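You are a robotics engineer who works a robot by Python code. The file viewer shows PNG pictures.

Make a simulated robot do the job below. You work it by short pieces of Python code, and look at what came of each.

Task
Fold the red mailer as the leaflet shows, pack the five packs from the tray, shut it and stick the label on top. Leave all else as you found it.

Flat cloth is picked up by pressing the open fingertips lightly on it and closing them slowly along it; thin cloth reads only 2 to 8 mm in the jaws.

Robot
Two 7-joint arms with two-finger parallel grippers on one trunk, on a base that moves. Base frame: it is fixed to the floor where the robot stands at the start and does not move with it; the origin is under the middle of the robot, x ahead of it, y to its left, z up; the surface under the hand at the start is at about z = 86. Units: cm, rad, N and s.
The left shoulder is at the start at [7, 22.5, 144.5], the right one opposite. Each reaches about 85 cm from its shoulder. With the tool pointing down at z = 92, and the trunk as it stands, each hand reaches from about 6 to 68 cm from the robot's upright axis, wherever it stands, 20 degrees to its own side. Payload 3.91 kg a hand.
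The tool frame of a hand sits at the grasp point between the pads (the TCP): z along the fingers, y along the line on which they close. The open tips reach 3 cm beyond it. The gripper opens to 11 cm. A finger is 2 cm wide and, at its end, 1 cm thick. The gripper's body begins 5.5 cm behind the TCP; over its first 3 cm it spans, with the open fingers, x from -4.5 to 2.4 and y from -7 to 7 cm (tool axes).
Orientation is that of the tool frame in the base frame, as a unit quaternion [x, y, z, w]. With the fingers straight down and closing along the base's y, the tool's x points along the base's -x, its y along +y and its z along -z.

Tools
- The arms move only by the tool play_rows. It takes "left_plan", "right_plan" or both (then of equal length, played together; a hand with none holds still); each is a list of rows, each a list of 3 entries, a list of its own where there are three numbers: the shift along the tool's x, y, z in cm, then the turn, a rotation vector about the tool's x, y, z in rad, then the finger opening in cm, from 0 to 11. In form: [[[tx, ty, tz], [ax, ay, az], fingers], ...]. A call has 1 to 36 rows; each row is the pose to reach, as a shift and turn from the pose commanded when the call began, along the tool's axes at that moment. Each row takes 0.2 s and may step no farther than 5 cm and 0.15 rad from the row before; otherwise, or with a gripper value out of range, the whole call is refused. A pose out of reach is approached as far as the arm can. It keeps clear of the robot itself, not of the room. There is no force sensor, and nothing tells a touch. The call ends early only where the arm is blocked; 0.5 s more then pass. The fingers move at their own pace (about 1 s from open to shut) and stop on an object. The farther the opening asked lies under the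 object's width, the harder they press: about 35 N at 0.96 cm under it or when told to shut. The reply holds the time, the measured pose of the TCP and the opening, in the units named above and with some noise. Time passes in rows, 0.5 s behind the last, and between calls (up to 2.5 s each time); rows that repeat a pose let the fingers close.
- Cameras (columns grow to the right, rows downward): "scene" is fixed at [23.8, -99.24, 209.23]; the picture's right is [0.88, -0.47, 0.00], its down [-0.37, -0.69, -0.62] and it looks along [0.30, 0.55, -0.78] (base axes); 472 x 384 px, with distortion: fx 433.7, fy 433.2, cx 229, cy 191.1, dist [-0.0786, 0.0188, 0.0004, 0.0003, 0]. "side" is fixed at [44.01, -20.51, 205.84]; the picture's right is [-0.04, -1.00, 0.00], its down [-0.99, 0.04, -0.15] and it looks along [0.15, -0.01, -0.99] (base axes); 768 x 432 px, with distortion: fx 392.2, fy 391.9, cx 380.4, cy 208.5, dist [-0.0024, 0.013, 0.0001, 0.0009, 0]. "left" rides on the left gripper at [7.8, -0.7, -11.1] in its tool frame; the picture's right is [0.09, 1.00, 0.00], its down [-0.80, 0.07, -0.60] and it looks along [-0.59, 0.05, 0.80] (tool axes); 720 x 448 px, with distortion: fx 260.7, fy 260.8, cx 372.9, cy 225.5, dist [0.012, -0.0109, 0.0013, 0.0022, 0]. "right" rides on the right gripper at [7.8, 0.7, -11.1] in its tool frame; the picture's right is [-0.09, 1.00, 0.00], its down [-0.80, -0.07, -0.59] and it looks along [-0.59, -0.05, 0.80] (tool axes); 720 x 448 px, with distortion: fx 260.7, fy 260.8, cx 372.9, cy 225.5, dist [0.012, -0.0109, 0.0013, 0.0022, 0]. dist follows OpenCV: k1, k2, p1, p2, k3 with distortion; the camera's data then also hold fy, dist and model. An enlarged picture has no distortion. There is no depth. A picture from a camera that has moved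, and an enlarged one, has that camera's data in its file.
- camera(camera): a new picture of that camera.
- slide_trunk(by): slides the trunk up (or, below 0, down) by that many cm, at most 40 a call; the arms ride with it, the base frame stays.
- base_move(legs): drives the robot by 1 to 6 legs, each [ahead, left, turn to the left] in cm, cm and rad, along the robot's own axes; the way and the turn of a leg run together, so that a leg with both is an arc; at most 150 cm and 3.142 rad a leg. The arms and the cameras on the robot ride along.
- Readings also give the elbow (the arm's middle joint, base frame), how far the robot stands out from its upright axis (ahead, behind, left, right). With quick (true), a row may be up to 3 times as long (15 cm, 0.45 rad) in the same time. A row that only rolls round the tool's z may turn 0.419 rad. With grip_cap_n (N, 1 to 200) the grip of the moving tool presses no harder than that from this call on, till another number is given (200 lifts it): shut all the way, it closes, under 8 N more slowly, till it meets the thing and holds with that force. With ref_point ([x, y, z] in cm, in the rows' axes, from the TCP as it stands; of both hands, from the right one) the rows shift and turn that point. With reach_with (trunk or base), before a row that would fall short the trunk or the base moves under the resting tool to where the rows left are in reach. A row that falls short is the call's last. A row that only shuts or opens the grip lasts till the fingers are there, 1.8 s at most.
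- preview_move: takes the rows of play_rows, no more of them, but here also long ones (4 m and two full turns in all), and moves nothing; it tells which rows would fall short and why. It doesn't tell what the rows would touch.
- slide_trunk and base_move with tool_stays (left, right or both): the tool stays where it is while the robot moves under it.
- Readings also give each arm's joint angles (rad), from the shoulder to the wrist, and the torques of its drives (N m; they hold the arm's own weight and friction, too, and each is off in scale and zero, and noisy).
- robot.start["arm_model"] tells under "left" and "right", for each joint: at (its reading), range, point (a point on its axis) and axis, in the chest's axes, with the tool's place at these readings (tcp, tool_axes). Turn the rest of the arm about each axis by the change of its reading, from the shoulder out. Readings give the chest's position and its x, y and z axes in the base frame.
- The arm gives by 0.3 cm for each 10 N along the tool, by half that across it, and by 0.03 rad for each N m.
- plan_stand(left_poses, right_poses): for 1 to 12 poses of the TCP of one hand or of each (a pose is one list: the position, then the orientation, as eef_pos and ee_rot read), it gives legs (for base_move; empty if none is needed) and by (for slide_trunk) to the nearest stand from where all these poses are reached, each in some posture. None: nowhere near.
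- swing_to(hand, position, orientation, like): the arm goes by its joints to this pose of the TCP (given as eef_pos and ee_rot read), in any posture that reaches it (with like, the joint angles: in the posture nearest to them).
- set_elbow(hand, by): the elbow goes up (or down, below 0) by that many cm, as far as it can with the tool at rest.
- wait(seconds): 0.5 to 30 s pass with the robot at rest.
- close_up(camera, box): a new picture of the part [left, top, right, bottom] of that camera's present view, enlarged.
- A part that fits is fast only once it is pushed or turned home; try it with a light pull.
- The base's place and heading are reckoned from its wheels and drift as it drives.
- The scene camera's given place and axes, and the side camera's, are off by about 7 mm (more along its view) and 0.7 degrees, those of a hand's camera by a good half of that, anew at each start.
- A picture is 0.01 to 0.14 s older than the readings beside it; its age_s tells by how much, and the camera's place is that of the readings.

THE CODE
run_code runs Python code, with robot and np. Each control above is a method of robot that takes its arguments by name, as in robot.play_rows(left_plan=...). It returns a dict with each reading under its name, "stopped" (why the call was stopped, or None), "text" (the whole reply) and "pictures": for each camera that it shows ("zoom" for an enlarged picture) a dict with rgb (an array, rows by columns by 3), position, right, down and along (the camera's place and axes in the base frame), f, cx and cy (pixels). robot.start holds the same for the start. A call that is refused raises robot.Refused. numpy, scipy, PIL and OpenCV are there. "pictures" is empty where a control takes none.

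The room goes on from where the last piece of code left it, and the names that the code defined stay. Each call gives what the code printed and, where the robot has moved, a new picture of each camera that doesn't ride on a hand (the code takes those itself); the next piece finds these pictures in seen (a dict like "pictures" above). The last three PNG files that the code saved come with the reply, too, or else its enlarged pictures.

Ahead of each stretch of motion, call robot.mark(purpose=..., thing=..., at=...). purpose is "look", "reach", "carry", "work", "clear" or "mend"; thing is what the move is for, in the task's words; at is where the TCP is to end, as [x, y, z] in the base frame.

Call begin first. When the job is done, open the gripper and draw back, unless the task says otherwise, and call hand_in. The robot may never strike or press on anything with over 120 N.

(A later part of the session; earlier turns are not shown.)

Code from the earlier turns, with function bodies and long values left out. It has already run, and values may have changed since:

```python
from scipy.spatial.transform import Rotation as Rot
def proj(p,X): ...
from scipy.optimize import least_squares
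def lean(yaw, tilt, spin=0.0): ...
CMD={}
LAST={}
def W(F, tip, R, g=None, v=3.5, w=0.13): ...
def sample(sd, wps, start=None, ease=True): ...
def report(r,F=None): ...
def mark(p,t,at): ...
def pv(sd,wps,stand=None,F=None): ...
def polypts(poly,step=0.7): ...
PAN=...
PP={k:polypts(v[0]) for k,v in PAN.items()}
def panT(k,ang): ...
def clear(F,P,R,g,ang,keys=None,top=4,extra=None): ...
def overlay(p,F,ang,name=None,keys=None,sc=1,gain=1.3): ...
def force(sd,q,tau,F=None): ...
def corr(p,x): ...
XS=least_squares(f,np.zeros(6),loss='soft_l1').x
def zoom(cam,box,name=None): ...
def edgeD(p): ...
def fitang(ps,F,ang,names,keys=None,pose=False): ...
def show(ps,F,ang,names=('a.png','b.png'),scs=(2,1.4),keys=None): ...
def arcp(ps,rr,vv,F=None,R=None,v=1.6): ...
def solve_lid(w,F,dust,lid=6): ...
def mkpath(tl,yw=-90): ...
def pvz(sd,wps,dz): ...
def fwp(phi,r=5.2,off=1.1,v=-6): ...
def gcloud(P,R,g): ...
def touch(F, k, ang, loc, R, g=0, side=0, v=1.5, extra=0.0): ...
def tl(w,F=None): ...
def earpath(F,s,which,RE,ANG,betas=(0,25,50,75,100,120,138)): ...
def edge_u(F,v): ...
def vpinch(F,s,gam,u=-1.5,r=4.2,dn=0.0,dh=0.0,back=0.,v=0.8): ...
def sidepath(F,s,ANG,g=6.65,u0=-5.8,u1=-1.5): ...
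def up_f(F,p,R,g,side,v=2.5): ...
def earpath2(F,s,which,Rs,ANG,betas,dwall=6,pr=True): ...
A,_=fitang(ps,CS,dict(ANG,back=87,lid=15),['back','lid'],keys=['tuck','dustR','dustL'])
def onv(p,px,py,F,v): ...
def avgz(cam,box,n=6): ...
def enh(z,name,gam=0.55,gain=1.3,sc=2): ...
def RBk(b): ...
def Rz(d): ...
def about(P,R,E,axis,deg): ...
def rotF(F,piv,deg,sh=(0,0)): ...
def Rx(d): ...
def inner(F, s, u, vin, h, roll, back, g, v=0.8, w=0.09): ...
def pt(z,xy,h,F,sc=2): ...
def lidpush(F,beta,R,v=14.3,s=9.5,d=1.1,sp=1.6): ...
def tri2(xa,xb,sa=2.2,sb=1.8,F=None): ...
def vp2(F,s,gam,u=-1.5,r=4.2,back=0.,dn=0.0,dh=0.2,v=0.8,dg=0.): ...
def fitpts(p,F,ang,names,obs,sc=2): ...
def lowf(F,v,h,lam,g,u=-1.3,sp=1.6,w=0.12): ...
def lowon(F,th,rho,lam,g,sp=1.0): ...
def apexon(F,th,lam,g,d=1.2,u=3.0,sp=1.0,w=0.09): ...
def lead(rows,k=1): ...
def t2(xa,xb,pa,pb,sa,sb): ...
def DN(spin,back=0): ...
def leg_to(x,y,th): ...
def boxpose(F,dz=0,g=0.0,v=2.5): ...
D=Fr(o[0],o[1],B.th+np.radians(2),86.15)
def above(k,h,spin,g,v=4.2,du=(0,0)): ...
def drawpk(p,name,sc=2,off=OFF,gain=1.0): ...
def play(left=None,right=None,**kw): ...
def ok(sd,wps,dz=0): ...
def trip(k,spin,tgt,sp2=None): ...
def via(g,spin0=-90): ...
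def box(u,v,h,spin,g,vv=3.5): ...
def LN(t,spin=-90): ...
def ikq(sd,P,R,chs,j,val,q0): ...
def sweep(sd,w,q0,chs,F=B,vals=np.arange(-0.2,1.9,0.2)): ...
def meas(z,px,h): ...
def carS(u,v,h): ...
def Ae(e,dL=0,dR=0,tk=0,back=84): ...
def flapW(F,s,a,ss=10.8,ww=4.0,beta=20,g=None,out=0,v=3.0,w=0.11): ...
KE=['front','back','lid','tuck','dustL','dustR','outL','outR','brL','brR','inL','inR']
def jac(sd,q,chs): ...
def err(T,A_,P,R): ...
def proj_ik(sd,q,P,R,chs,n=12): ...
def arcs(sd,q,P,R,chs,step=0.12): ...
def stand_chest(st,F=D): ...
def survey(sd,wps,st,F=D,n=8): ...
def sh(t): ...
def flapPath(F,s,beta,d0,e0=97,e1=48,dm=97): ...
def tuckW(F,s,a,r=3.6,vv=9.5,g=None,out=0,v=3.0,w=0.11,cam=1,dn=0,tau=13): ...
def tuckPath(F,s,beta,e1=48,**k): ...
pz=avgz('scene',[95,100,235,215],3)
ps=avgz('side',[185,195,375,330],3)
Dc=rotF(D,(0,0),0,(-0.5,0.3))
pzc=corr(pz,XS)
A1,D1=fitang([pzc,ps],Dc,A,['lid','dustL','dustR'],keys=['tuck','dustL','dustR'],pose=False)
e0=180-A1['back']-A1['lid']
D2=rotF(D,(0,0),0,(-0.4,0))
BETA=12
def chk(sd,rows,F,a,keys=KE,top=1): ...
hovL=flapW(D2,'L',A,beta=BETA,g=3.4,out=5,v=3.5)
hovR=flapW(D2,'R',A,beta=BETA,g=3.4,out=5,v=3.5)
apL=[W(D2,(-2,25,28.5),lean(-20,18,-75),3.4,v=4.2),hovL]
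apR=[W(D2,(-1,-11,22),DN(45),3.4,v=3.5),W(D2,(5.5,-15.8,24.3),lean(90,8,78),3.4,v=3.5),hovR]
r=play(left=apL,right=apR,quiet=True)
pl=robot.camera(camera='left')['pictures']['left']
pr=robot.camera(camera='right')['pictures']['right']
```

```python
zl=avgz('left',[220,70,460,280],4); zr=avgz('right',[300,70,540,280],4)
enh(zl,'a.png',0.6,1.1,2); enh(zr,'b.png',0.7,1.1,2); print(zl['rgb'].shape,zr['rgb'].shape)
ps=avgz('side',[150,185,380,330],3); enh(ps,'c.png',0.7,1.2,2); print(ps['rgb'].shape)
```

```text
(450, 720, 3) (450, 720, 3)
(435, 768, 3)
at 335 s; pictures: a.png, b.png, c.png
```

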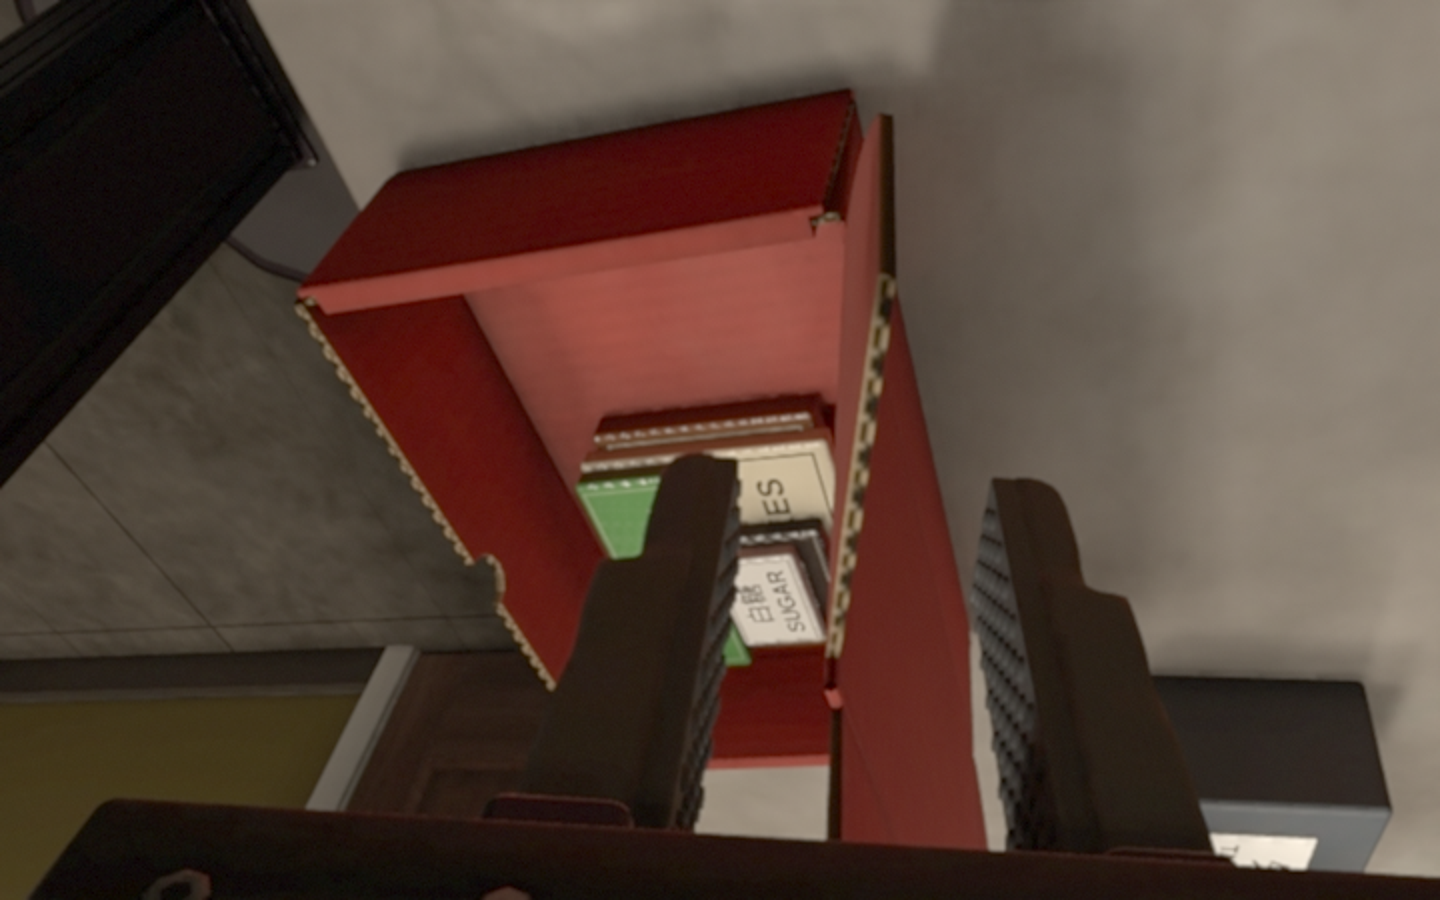

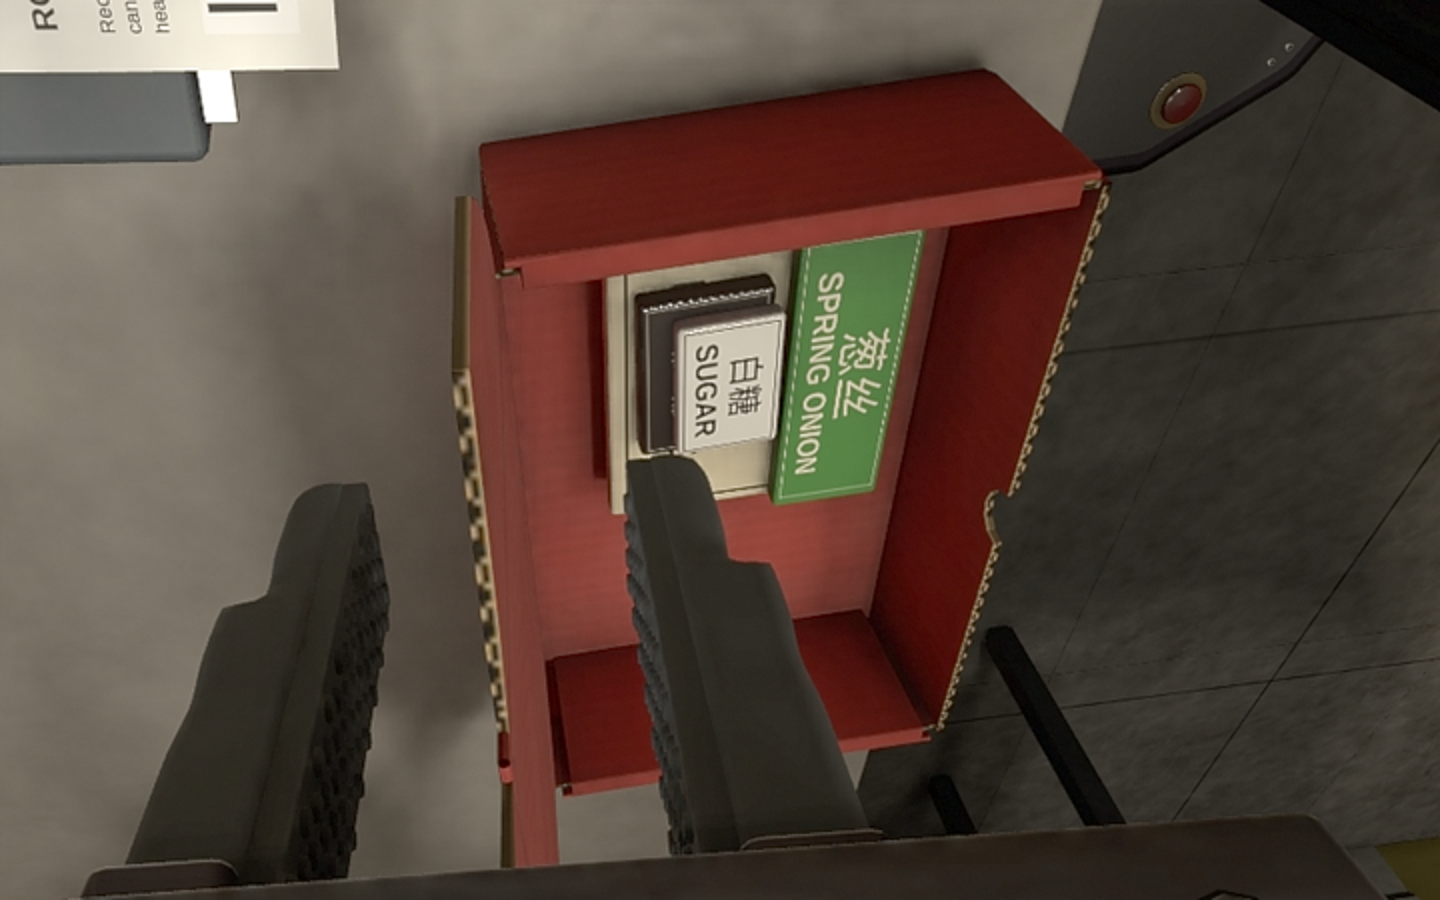

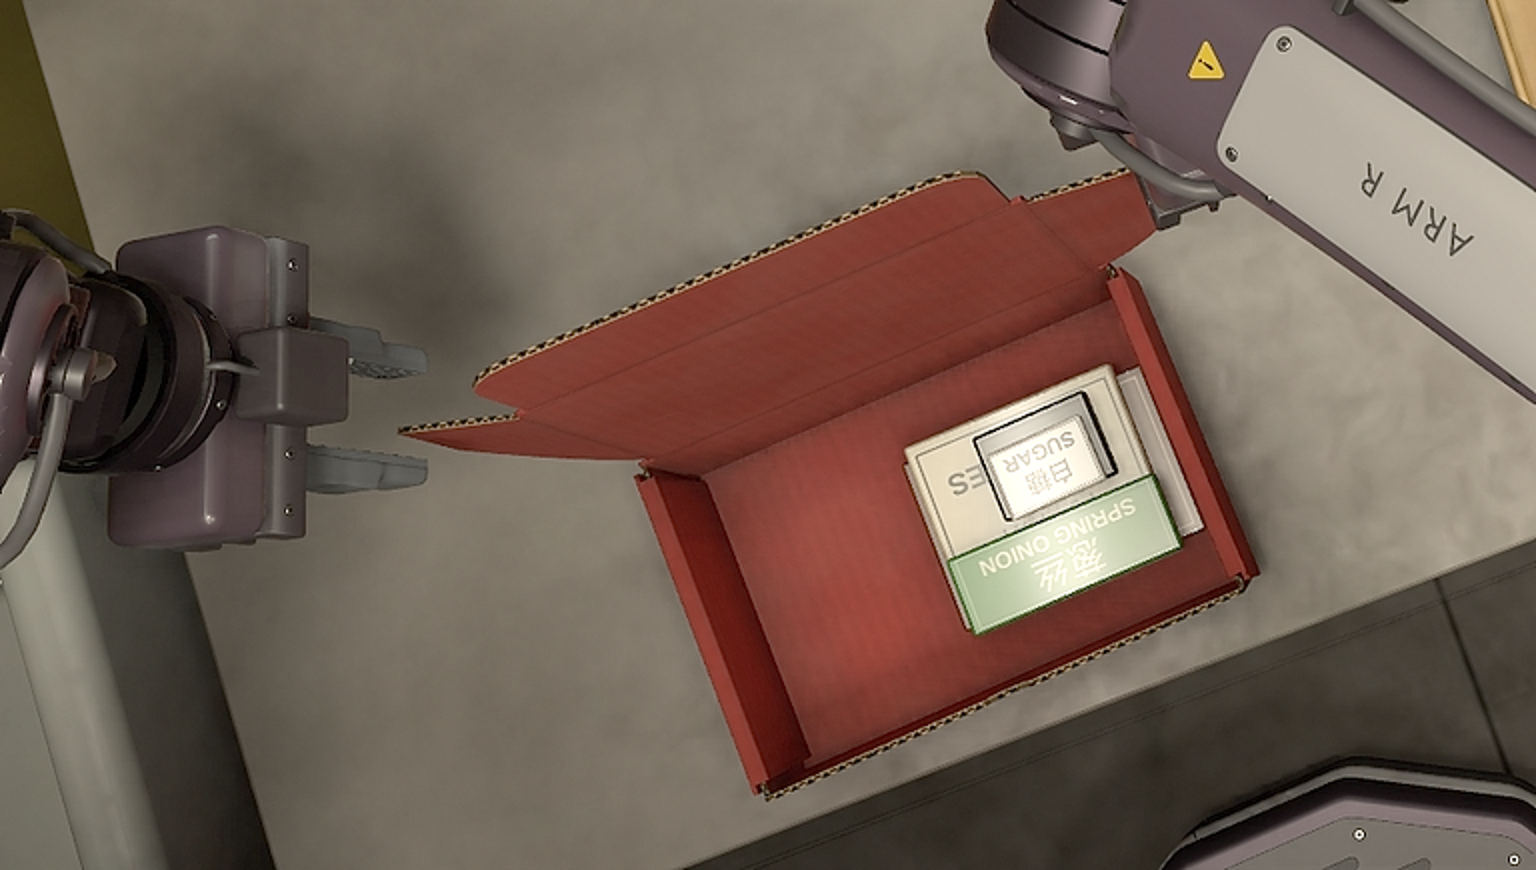

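```python
r=LAST['r']
obsL={'bLr':(851,90),'bLf':(400,172),'tLr':(822,206),'tLf':(298,290),'fwL':(299,306),'nL':(468,563),'nR':(502,607),'dLb':(885,114),'dLt':(886,278),'dLr':(833,657),'lidL':(834,700)}
obsR={'bRr':(480,146),'bRf':(987,69),'tRr':(503,262),'tRf':(1102,172),'fwR':(1107,182),'nR':(1011,493),'nL':(996,545),'fwL':(936,728),'dRb':(461,197),'dRt':(461,372),'dRr':(503,731),'lidR':(505,770),'tLr':(564,795),'tLf':(930,740)}
obsS={'dLt':(401,431),'dLr':(515,415),'lidL':(522,414),'lidR':(1020,200),'dRr':(1028,200),'tLr':(638,477),'tLf':(757,793),'tRr':(1124,268),'tRf':(1256,574),'bwL':(645,463),'bwR':(1108,265),'fwL':(767,797),'fwR':(1243,587)}
finL={(1,-1):(738,460),(1,1):(993,479),(-1,1):(974,594)}; finR={(1,-1):(366,484),(-1,-1):(389,598),(1,1):(627,461)}
names=['du','dv','dz','yaw','Lh','Wo','H','uf','hf','ub','hb','e','dL','dR','sl','sr','st','sb','wo','hw','nw','fw']
x0=dict(du=0.3,dv=0.7,dz=0,yaw=0,Lh=7.85,Wo=12.25,H=7.6,uf=-8.3,hf=7.3,ub=8.3,hb=7.4,e=95.7,dL=-16,dR=-1,sl=15.3,sr=14.6,st=12.3,sb=6.7,wo=6.3,hw=11.2,nw=1.3,fw=12)
sg0=dict(du=3,dv=3,dz=.15,yaw=3,Lh=.15,Wo=.1,H=.15,uf=1,hf=.2,ub=1,hb=.2,e=5,dL=10,dR=10,sl=.3,sr=.5,st=.5,sb=.7,wo=.3,hw=.1,nw=1,fw=.3)
def geo(p):
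    G={}
    e=np.radians(p['e']); sv=np.array([-np.cos(e),0,np.sin(e)]); nv=np.array([-np.sin(e),0,-np.cos(e)]); Hh=np.array([p['ub'],0,p['hb']]); V=np.array([0,1.,0])
    for s,g in (('L',1),('R',-1)):
        for f,k in (('r',1),('f',-1)):
            G['b'+s+f]=np.array([k*p['Lh'],g*p['Wo'],0.05]); G['t'+s+f]=np.array([k*p['Lh'],g*p['Wo'],p['H']-0.05])
        G['fw'+s]=np.array([p['uf'],g*p['fw'],p['hf']]); G['n'+s]=np.array([p['uf'],g*p['nw'],p['hf']]); G['bw'+s]=Hh+g*p['fw']*V
        d=np.radians(p['d'+s]); wv=g*V*np.cos(d)+nv*np.sin(d); O=Hh+g*p['hw']*V
        G['lid'+s]=O+p['sl']*sv; G['d'+s+'r']=O+p['sr']*sv+0.2*wv; G['d'+s+'t']=O+p['st']*sv+p['wo']*wv; G['d'+s+'b']=O+p['sb']*sv+p['wo']*wv
    return G
def camc(p,c):
    Q=Rot.from_rotvec(c[3:]).as_matrix(); q=dict(p); M=np.array([p['right'],p['down'],p['along']]).T
    q['position']=np.array(p['position'])+M@c[:3]; M2=M@Q; q['right'],q['down'],q['along']=M2.T; return q
def res(x,det=False):
    p=dict(zip(names,x)); c=x[len(names):].reshape(3,6); F=rotF(D2,(0,0),p['yaw'],(p['du'],p['dv'])); F.o[2]+=p['dz']; G=geo(p); o=[]
    for z,ob,ci,fin,sd,sig in ((zl,obsL,c[0],finL,'left',3),(zr,obsR,c[1],finR,'right',3),(ps,obsS,c[2],{},None,2.5)):
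        q=camc(z,ci); uv=(proj(q,F.w(np.array([G[k] for k in ob])))+0.5)*2-0.5; e=uv-np.array(list(ob.values())); o+=list(e.ravel()/sig)
        if det: print({k:v.round(0).tolist() for k,v in zip(ob,e)})
        if fin:
            P=np.array(r[sd+'_eef_pos']); R=Rot.from_quat(r[sd+'_ee_rot']).as_matrix()
            X=np.array([P+R@np.array([a*0.95,b*3.4/2,3]) for a,b in fin]); e=(proj(q,X)+0.5)*2-0.5-np.array(list(fin.values())); o+=list(e.ravel()/5)
            if det: print('  fin',e.round(0).tolist())
    o+=[(p[k]-x0[k])/sg0[k] for k in names]
    o+=list(c[0]/np.array([.25]*3+[.007]*3))+list(c[1]/np.array([.4,.4,.6]+[.008]*3))+list(c[2]/np.array([3,3,1]+[.012,.012,.03]))
    return np.array(o)
sol=least_squares(res,np.array([x0[k] for k in names]+[0.]*18),loss='soft_l1',x_scale='jac'); res(sol.x,True)
pf=dict(zip(names,sol.x.round(2))); cov=np.linalg.inv(sol.jac.T@sol.jac); print({k:(float(v),round(float(s),2)) for (k,v),s in zip(pf.items(),np.sqrt(np.diag(cov)))}); print(sol.x[len(names):].reshape(3,6).round(3))
```

```text
{'bLr': [3.0, -2.0], 'bLf': [-6.0, 1.0], 'tLr': [-0.0, 3.0], 'tLf': [2.0, 2.0], 'fwL': [0.0, -1.0], 'nL': [2.0, 0.0], 'nR': [-2.0, 1.0], 'dLb': [1.0, 0.0], 'dLt': [0.0, -1.0], 'dLr': [1.0, 2.0], 'lidL': [-2.0, -2.0]}
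  fin [[5.0, -2.0], [-3.0, -1.0], [-4.0, -0.0]]
{'bRr': [-0.0, -4.0], 'bRf': [1.0, -2.0], 'tRr': [4.0, -1.0], 'tRf': [-3.0, 0.0], 'fwR': [-1.0, 2.0], 'nR': [0.0, -0.0], 'nL': [-1.0, 0.0], 'fwL': [3.0, 1.0], 'dRb': [2.0, -0.0], 'dRt': [-1.0, 1.0], 'dRr': [0.0, -0.0], 'lidR': [-0.0, 0.0], 'tLr': [2.0, 2.0], 'tLf': [-1.0, -0.0]}
  fin [[1.0, -3.0], [1.0, 3.0], [-3.0, -2.0]]
{'dLt': [0.0, 1.0], 'dLr': [6.0, 1.0], 'lidL': [-4.0, -1.0], 'lidR': [0.0, -2.0], 'dRr': [1.0, 0.0], 'tLr': [0.0, -1.0], 'tLf': [-0.0, -0.0], 'tRr': [-2.0, 0.0], 'tRf': [-7.0, 2.0], 'bwL': [-2.0, 1.0], 'bwR': [1.0, -2.0], 'fwL': [3.0, -1.0], 'fwR': [1.0, 1.0]}
{'du': (0.54, 0.12), 'dv': (0.61, 0.06), 'dz': (-0.08, 0.14), 'yaw': (1.17, 0.17), 'Lh': (7.93, 0.05), 'Wo': (12.39, 0.07), 'H': (7.4, 0.11), 'uf': (-8.32, 0.07), 'hf': (7.21, 0.12), 'ub': (8.38, 0.1), 'hb': (7.4, 0.16), 'e': (95.7, 0.44), 'dL': (-20.16, 0.59), 'dR': (-0.04, 0.62), 'sl': (15.43, 0.18), 'sr': (14.68, 0.18), 'st': (12.42, 0.19), 'sb': (6.65, 0.23), 'wo': (6.34, 0.1), 'hw': (11.13, 0.08), 'nw': (1.22, 0.07), 'fw': (11.94, 0.07)}
[[-0.073 -0.289  0.09  -0.006  0.002 -0.001]
 [-0.049 -0.365  0.811  0.001  0.007  0.003]
 [ 0.088 -0.098  0.191  0.003 -0.008 -0.005]]
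at 335 s; pictures: none, as the robot has not moved
```

```python
CC={'left':sol.x[len(names):][:6].copy(),'right':sol.x[len(names):][6:12].copy(),'side':sol.x[len(names):][12:].copy()}
D3=rotF(D2,(0,0),pf['yaw'],(pf['du'],pf['dv'])); D3.o[2]+=-0.1
A.update(back=86,front=86.3,lid=180-86-95.7,dustL=-20.2,dustR=0)
def Ae(e,dL=0,dR=0,tk=0,back=86):
    a=dict(A); a.update(back=back,lid=180-back-e,dustL=dL,dustR=dR,tuck=tk); return a
# lid is 1.3 mm longer than first modelled
for k in ('lid','tuck','dustL','dustR'):
    poly,par,o,ax=PAN[k]; poly=[(x+(0.13 if x>27 else 0),y) for x,y in poly]
    PAN[k]=(poly,par,(o[0]+(0.13 if k=='tuck' else 0),o[1]),ax); PP[k]=polypts(poly)
def hp(cam,box=None,n=1):
    p=robot.camera(camera=cam)['pictures'][cam] if box is None else avgz(cam,box,n)
    return camc(p,CC[cam])
dn={}
for sd,s in (('left','L'),('right','R')):
    dn[sd]=[flapW(D3,s,A,beta=BETA,g=3.4,out=3.2,v=1.2),flapW(D3,s,A,beta=BETA,g=3.4,out=0,v=1.4)]
    print(sd,chk(sd,sample(sd,dn[sd]),D3,A),sh(pv(sd,dn[sd]+flapPath(D3,s,BETA,A['dust'+s],e0=95.7,e1=51)[2:])))
```

```text
left (((1.7, 'dustL', 'fin+'), 3), 'low', np.float64(17.5)) OK
right (((1.7, 'dustR', 'fin+'), 4), 'low', np.float64(17.7)) OK
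at 335 s; pictures: scene, side
```

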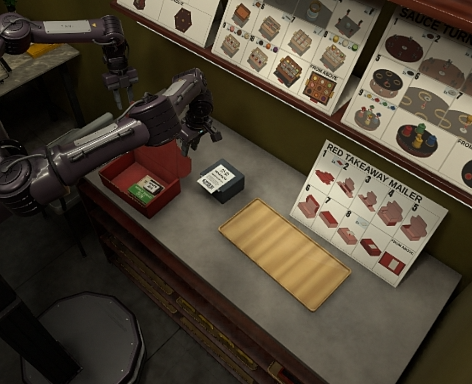

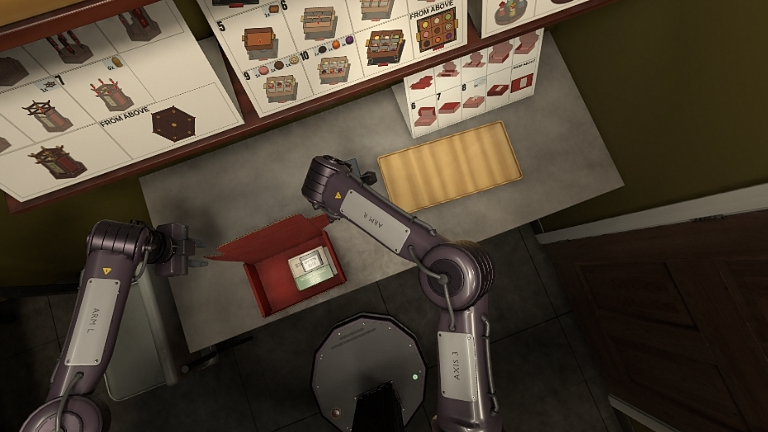

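```python
r=LAST['r']
for sd in ('left','right'): CMD[sd][0]=CMD[sd][0]+0.7*(np.array(r[sd+'_eef_pos'])-CMD[sd][0])
RW={sd:sample(sd,dn[sd]) for sd in dn}; n=max(len(v) for v in RW.values())
for sd in RW: RW[sd]+=[RW[sd][-1]]*(n-len(RW[sd])); RW[sd].append((RW[sd][-1][0],RW[sd][-1][1],0.0))
r=play(left=RW['left'],right=RW['right'],grip_cap_n=25,quiet=True); report(r,D3)
pl=hp('left'); pr=hp('right')
show([pl,pr],D3,A,scs=(2,2),keys=['tuck','lid','dustL','dustR','back','front','outL','outR'])
```

```text
left tip [10.79 15.08 18.17] dev [-0.03  0.12  0.13] drot [-0.    -0.003 -0.002] g 0.19 elbow [-12.  27.  56.] 
    q [1.538, 0.201, -2.098, 0.696, -1.215, 0.632, 0.23] tau [18.01, -0.75, 3.14, -1.64, 0.01, 0.71, -0.05]
right tip [  9.47 -15.38  18.15] dev [ 0.03 -0.17 -0.03] drot [-0.005 -0.    -0.005] g 0.25 elbow [-14. -31.  59.] 
    q [1.639, 0.33, -2.185, 1.026, -0.993, 0.562, 0.805] tau [29.27, -0.22, 4.35, -3.01, 0.44, 0.01, -0.03]
t 339.5 stopped None chest z 143.94 base [-1.97, -13.94, 0.363]
at 340 s; pictures: scene, side, a.png, b.png
```

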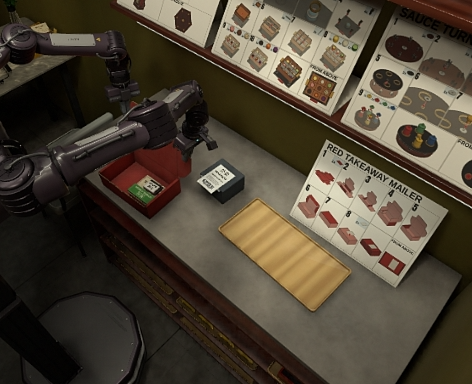

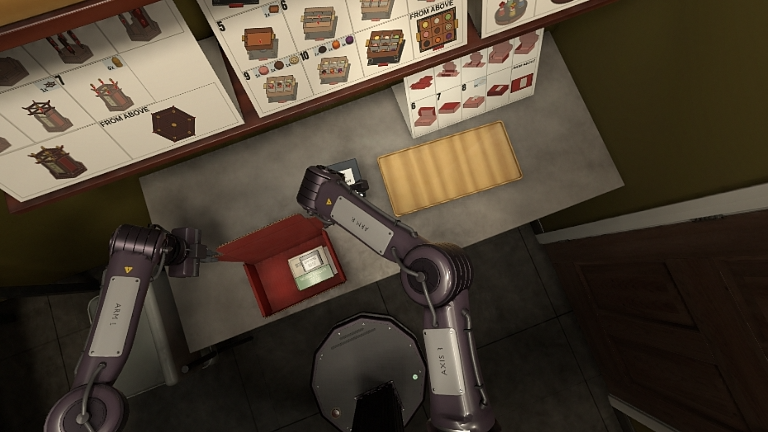

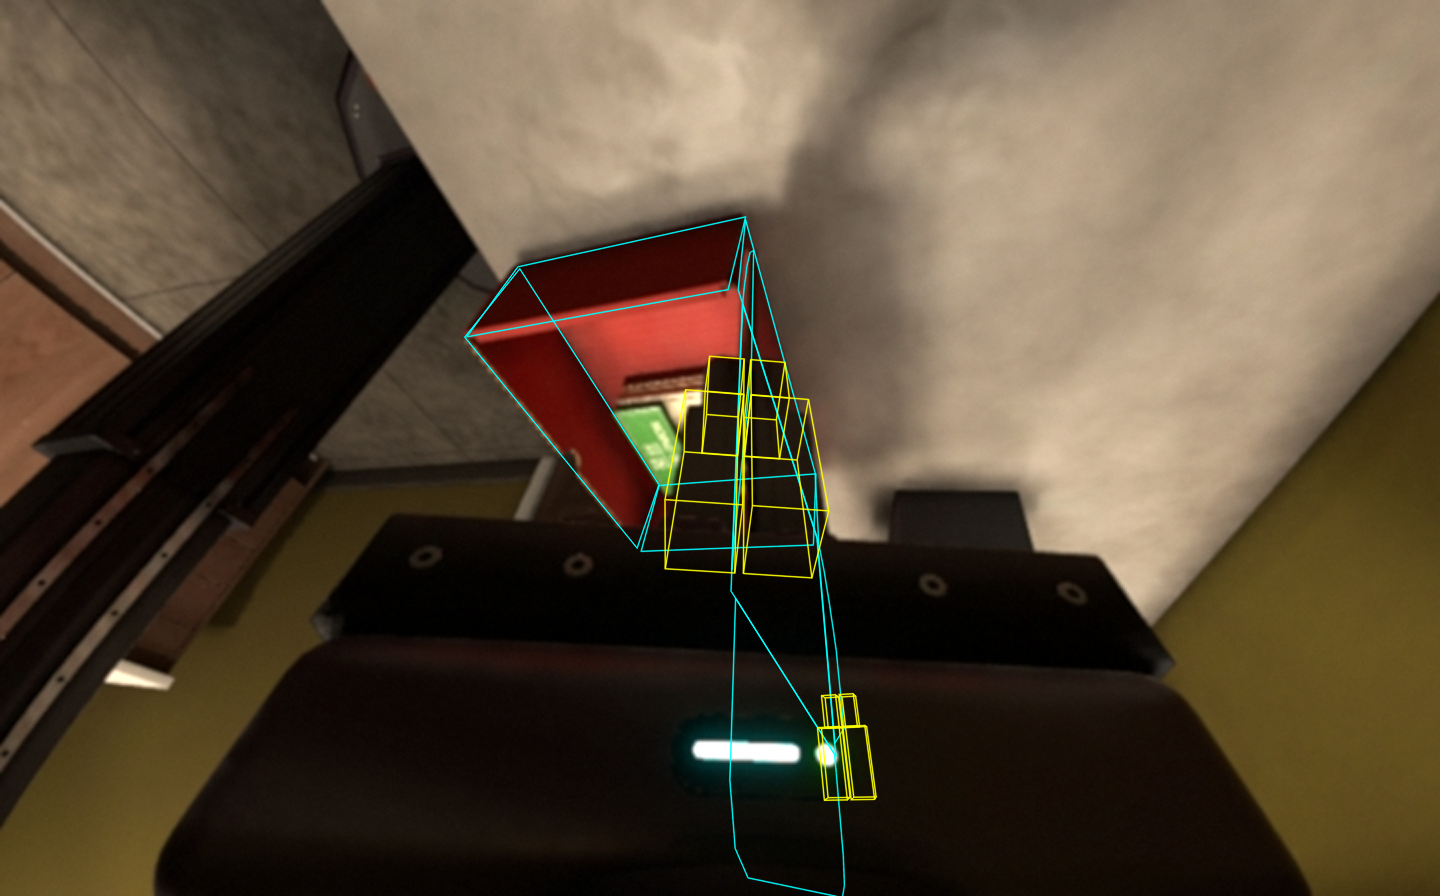

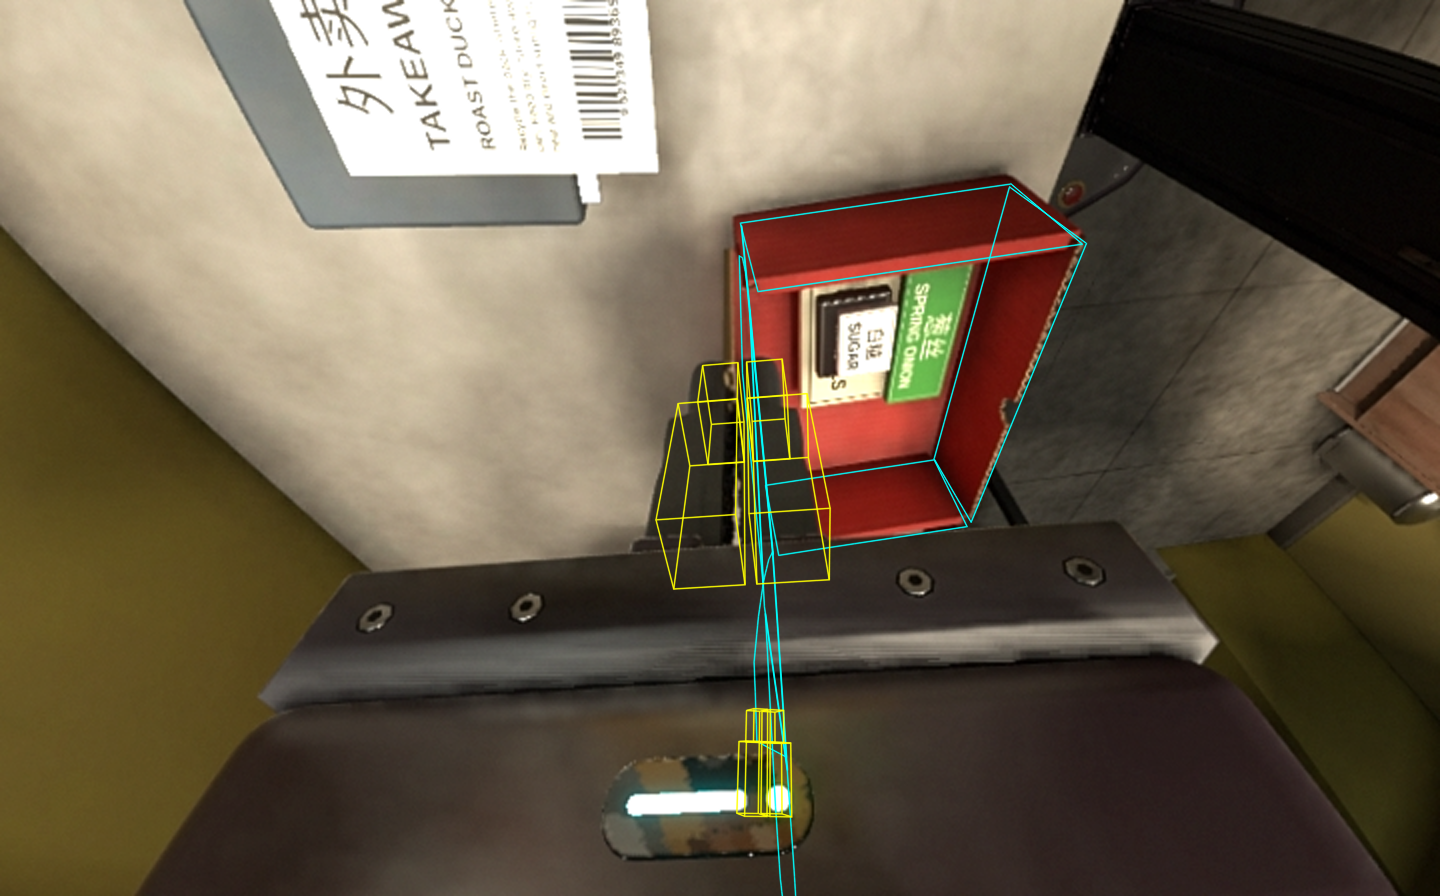

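```python
r=LAST['r']
def grab(sd,k,F,a):
    Rk,tk=panT(k,a); Rw=F.R@Rk; tw=F.w(tk); return (Rw.T@(CMD[sd][0]-tw),Rw.T@CMD[sd][1])
def held(k,F,a,G,g=0.):
    Rk,tk=panT(k,a); Rw=F.R@Rk; return (F.w(tk)+Rw@G[0],Rw@G[1],g)
def ease(n):
    st=np.ones(n); st[0]=st[-1]=0.5; return np.cumsum(st)/st.sum()
for sd in ('left','right'): CMD[sd][0]=CMD[sd][0]+0.8*(np.array(r[sd+'_eef_pos'])-CMD[sd][0])
GL=grab('left','dustL',D3,A); GR=grab('right','dustR',D3,A)
DM=98
rl=[];rr=[]
for t in ease(19):
    a=Ae(95.7-3.7*t**2,-20.2+(DM+20.2)*t,DM*t); rl.append(held('dustL',D3,a,GL)); rr.append(held('dustR',D3,a,GR))
tw=lambda rows:[dict(P=P,R=R,g=g) for P,R,g in rows]
if ok('left',tw(rl)) and ok('right',tw(rr)):
    mark('work','dust flaps of the lid',rr[-1][0])
    r=play(left=rl,right=rr,quiet=True); report(r,D3)
    print([force(sd,r[sd+'_joint angles'],r[sd+'_joint torques'],D3) for sd in ('left','right')])
    A2=a
    pl=hp('left'); pr=hp('right')
    show([pl,pr],D3,a,scs=(2,2),keys=['tuck','lid','dustL','dustR','back','front','outL','outR'])
    ps=hp('side',[150,185,380,330],3); overlay(ps,D3,a,'c.png',keys=['tuck','lid','dustL','dustR','back','front','outL','outR'],sc=2)
```

```text
left tip [ 4.58 10.66 18.47] dev [-0.14  0.08 -0.  ] drot [ 0.002 -0.003  0.004] g 0.19 elbow [-15.  34.  52.] 
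    q [1.347, 0.468, -1.581, 1.47, -1.363, -0.354, 2.697] tau [14.72, -1.58, 5.53, 2.36, 0.77, 0.54, -0.19]
right tip [  4.7  -10.64  18.27] dev [ 0.07  0.02 -0.07] drot [-0.003  0.003 -0.006] g 0.25 elbow [-15. -33.  55.] 
    q [1.487, 0.433, -1.794, 1.478, -1.243, -0.222, 2.744] tau [24.57, -2.61, 7.37, 0.93, 0.98, 0.09, -0.25]
t 343.7 stopped None chest z 143.97 base [-1.97, -13.94, 0.363]
[array([-2. , -3.2, -4.5]), array([0.2, 4.6, 5.1])]
at 344 s; pictures: scene, side, a.png, b.png, c.png
```

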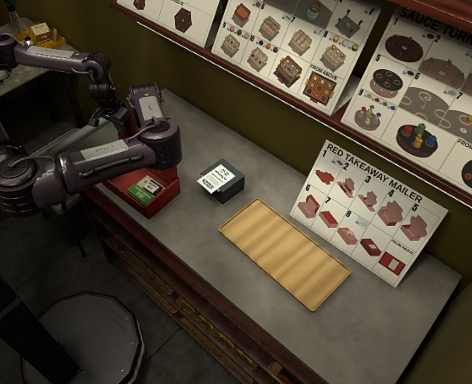

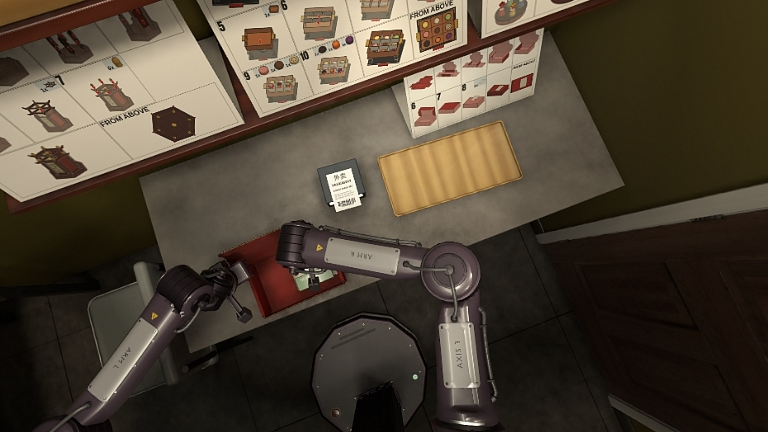

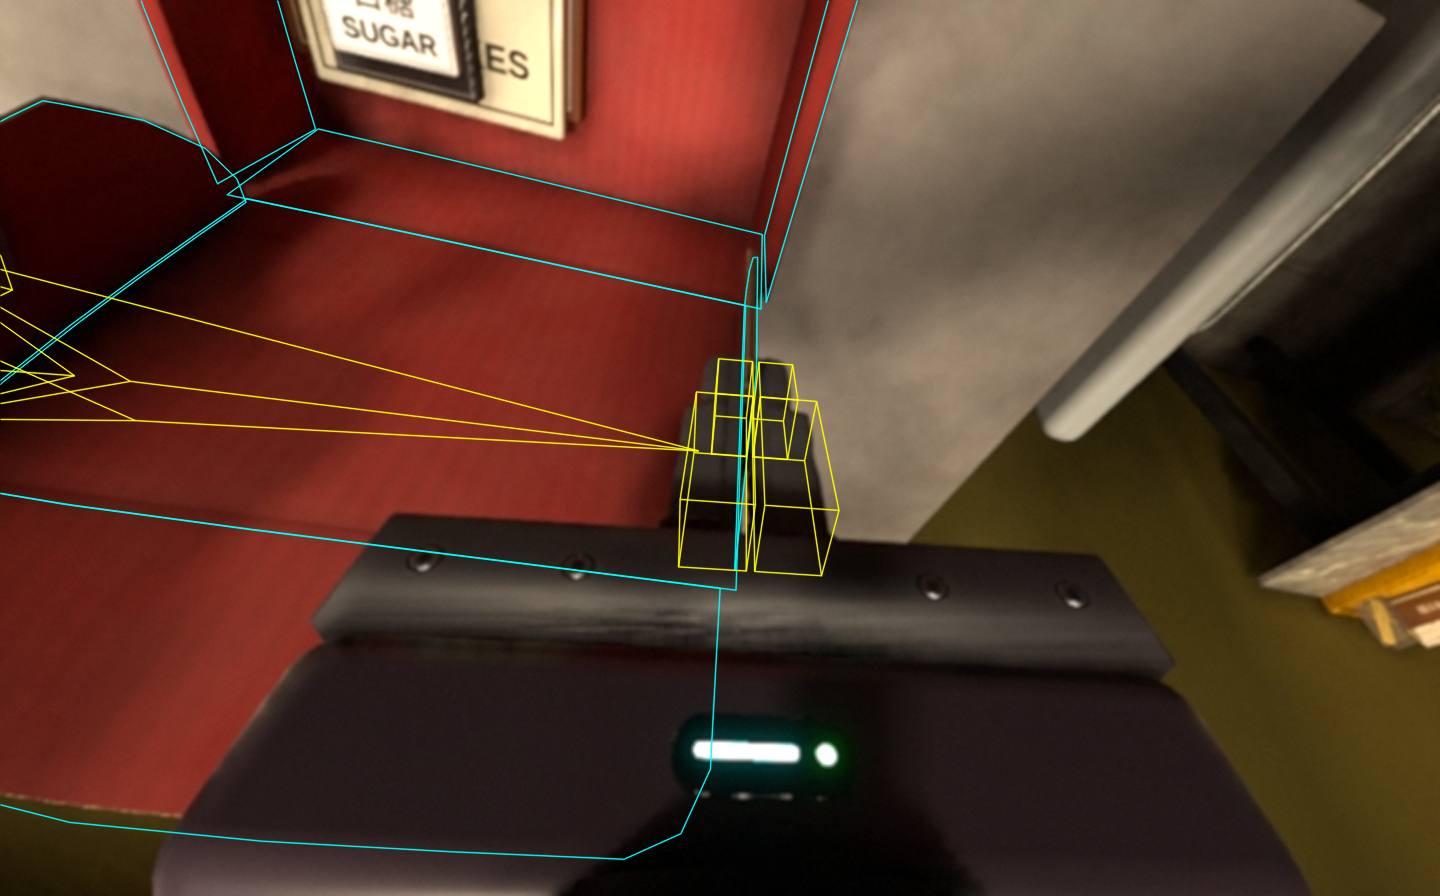

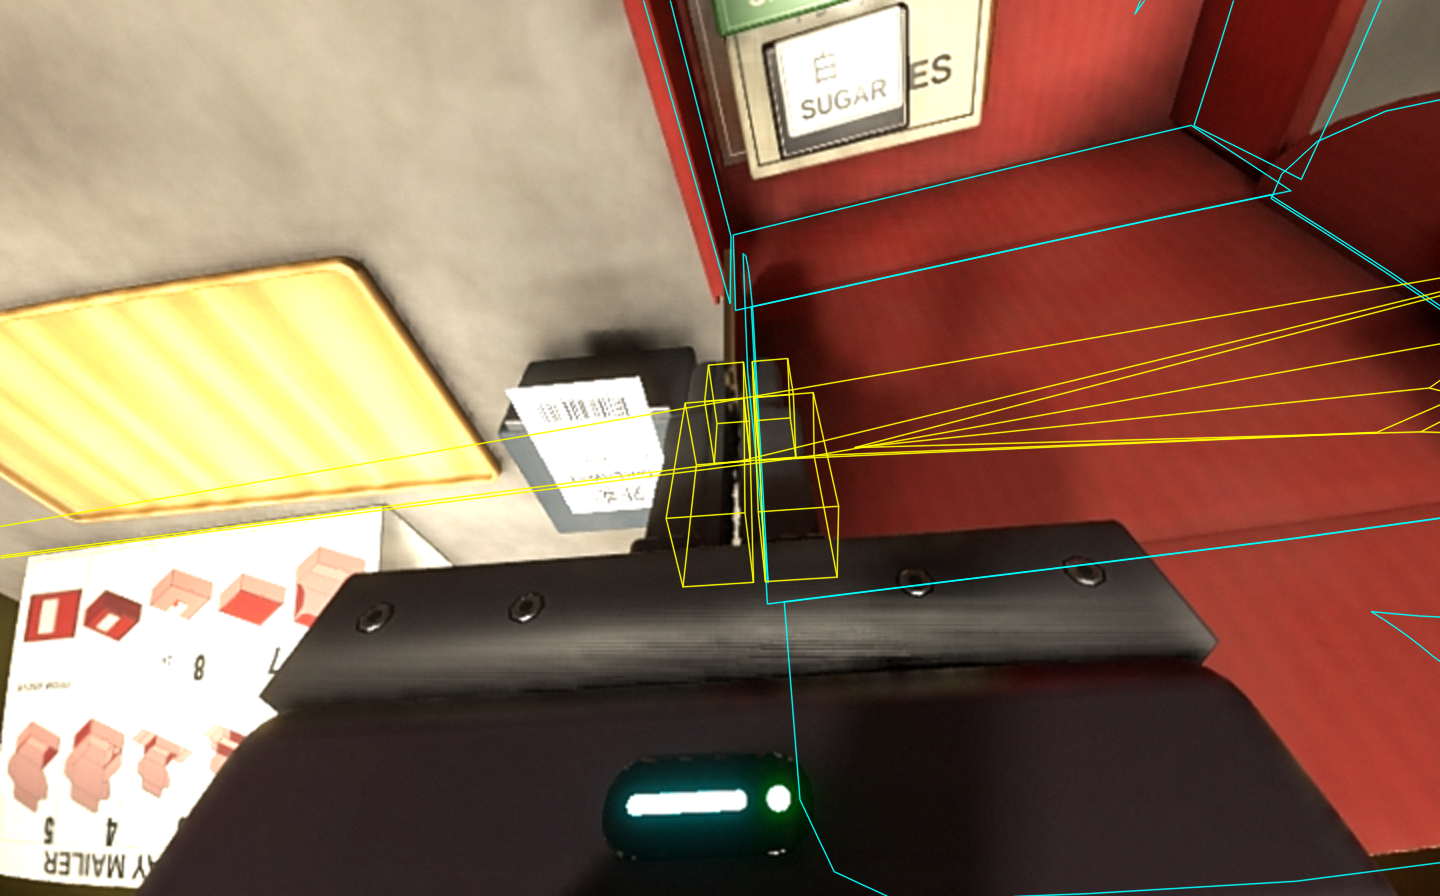

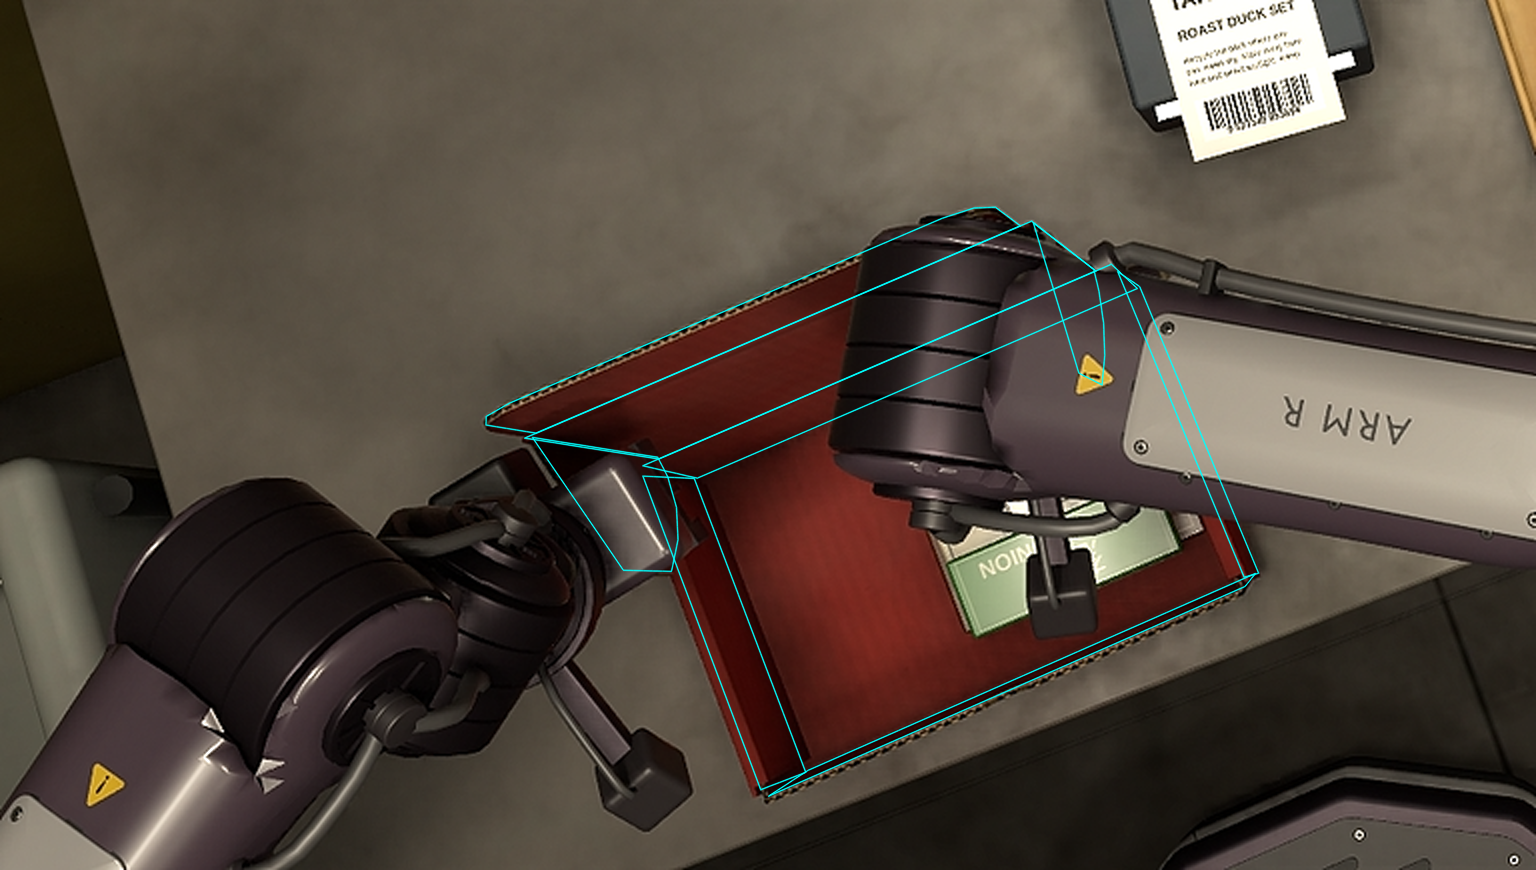

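```python
E1=50
rl=[];rr=[]
for t in ease(10):
    a=Ae(92+(E1-92)*t,DM,DM); P,R,g=held('dustL',D3,a,GL); rl.append((P+np.array([0,0,0.06*t]),R,g)); P,R,g=held('dustR',D3,a,GR); rr.append((P-np.array([0,0,0.06*t]),R,g))
if ok('left',tw(rl)) and ok('right',tw(rr)):
    mark('work','lid with its dust flaps',rr[-1][0])
    r=play(left=rl,right=rr,quiet=True); report(r,D3)
    print([force(sd,r[sd+'_joint angles'],r[sd+'_joint torques'],D3) for sd in ('left','right')])
    A2=a
    pl=hp('left'); pr=hp('right')
    KO=['tuck','lid','dustL','dustR','back','front','outL','outR']
    overlay(pl,D3,a,'a.png',keys=KO,sc=2); overlay(pr,D3,a,'b.png',keys=KO,sc=2)
    pz=avgz('scene',[95,100,235,215],3); enh(pz,'c.png',0.7,1.2,2)
```

```text
left tip [-1.84 10.67 13.26] dev [-0.12  0.1  -0.01] drot [-0.001 -0.007  0.004] g 0.19 elbow [-16.  35.  52.] 
    q [1.395, 0.499, -2.365, 1.951, -0.171, -1.302, 2.56] tau [11.54, -1.22, 4.62, 3.65, 0.7, 0.2, -0.16]
right tip [ -1.66 -10.53  13.13] dev [0.04 0.14 0.12] drot [ 0.004 -0.004 -0.012] g 0.25 elbow [-16. -35.  52.] 
    q [1.4, 0.49, -2.365, 1.939, -0.166, -1.279, 2.55] tau [15.78, -1.82, 4.44, 2.94, 0.67, 0.34, -0.26]
t 346.1 stopped None chest z 143.74 base [-1.97, -13.94, 0.362]
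[array([-2. , -2.4, -4. ]), array([ 1.3,  4.6, -5.7])]
at 346 s; pictures: scene, side, a.png, b.png, c.png
```

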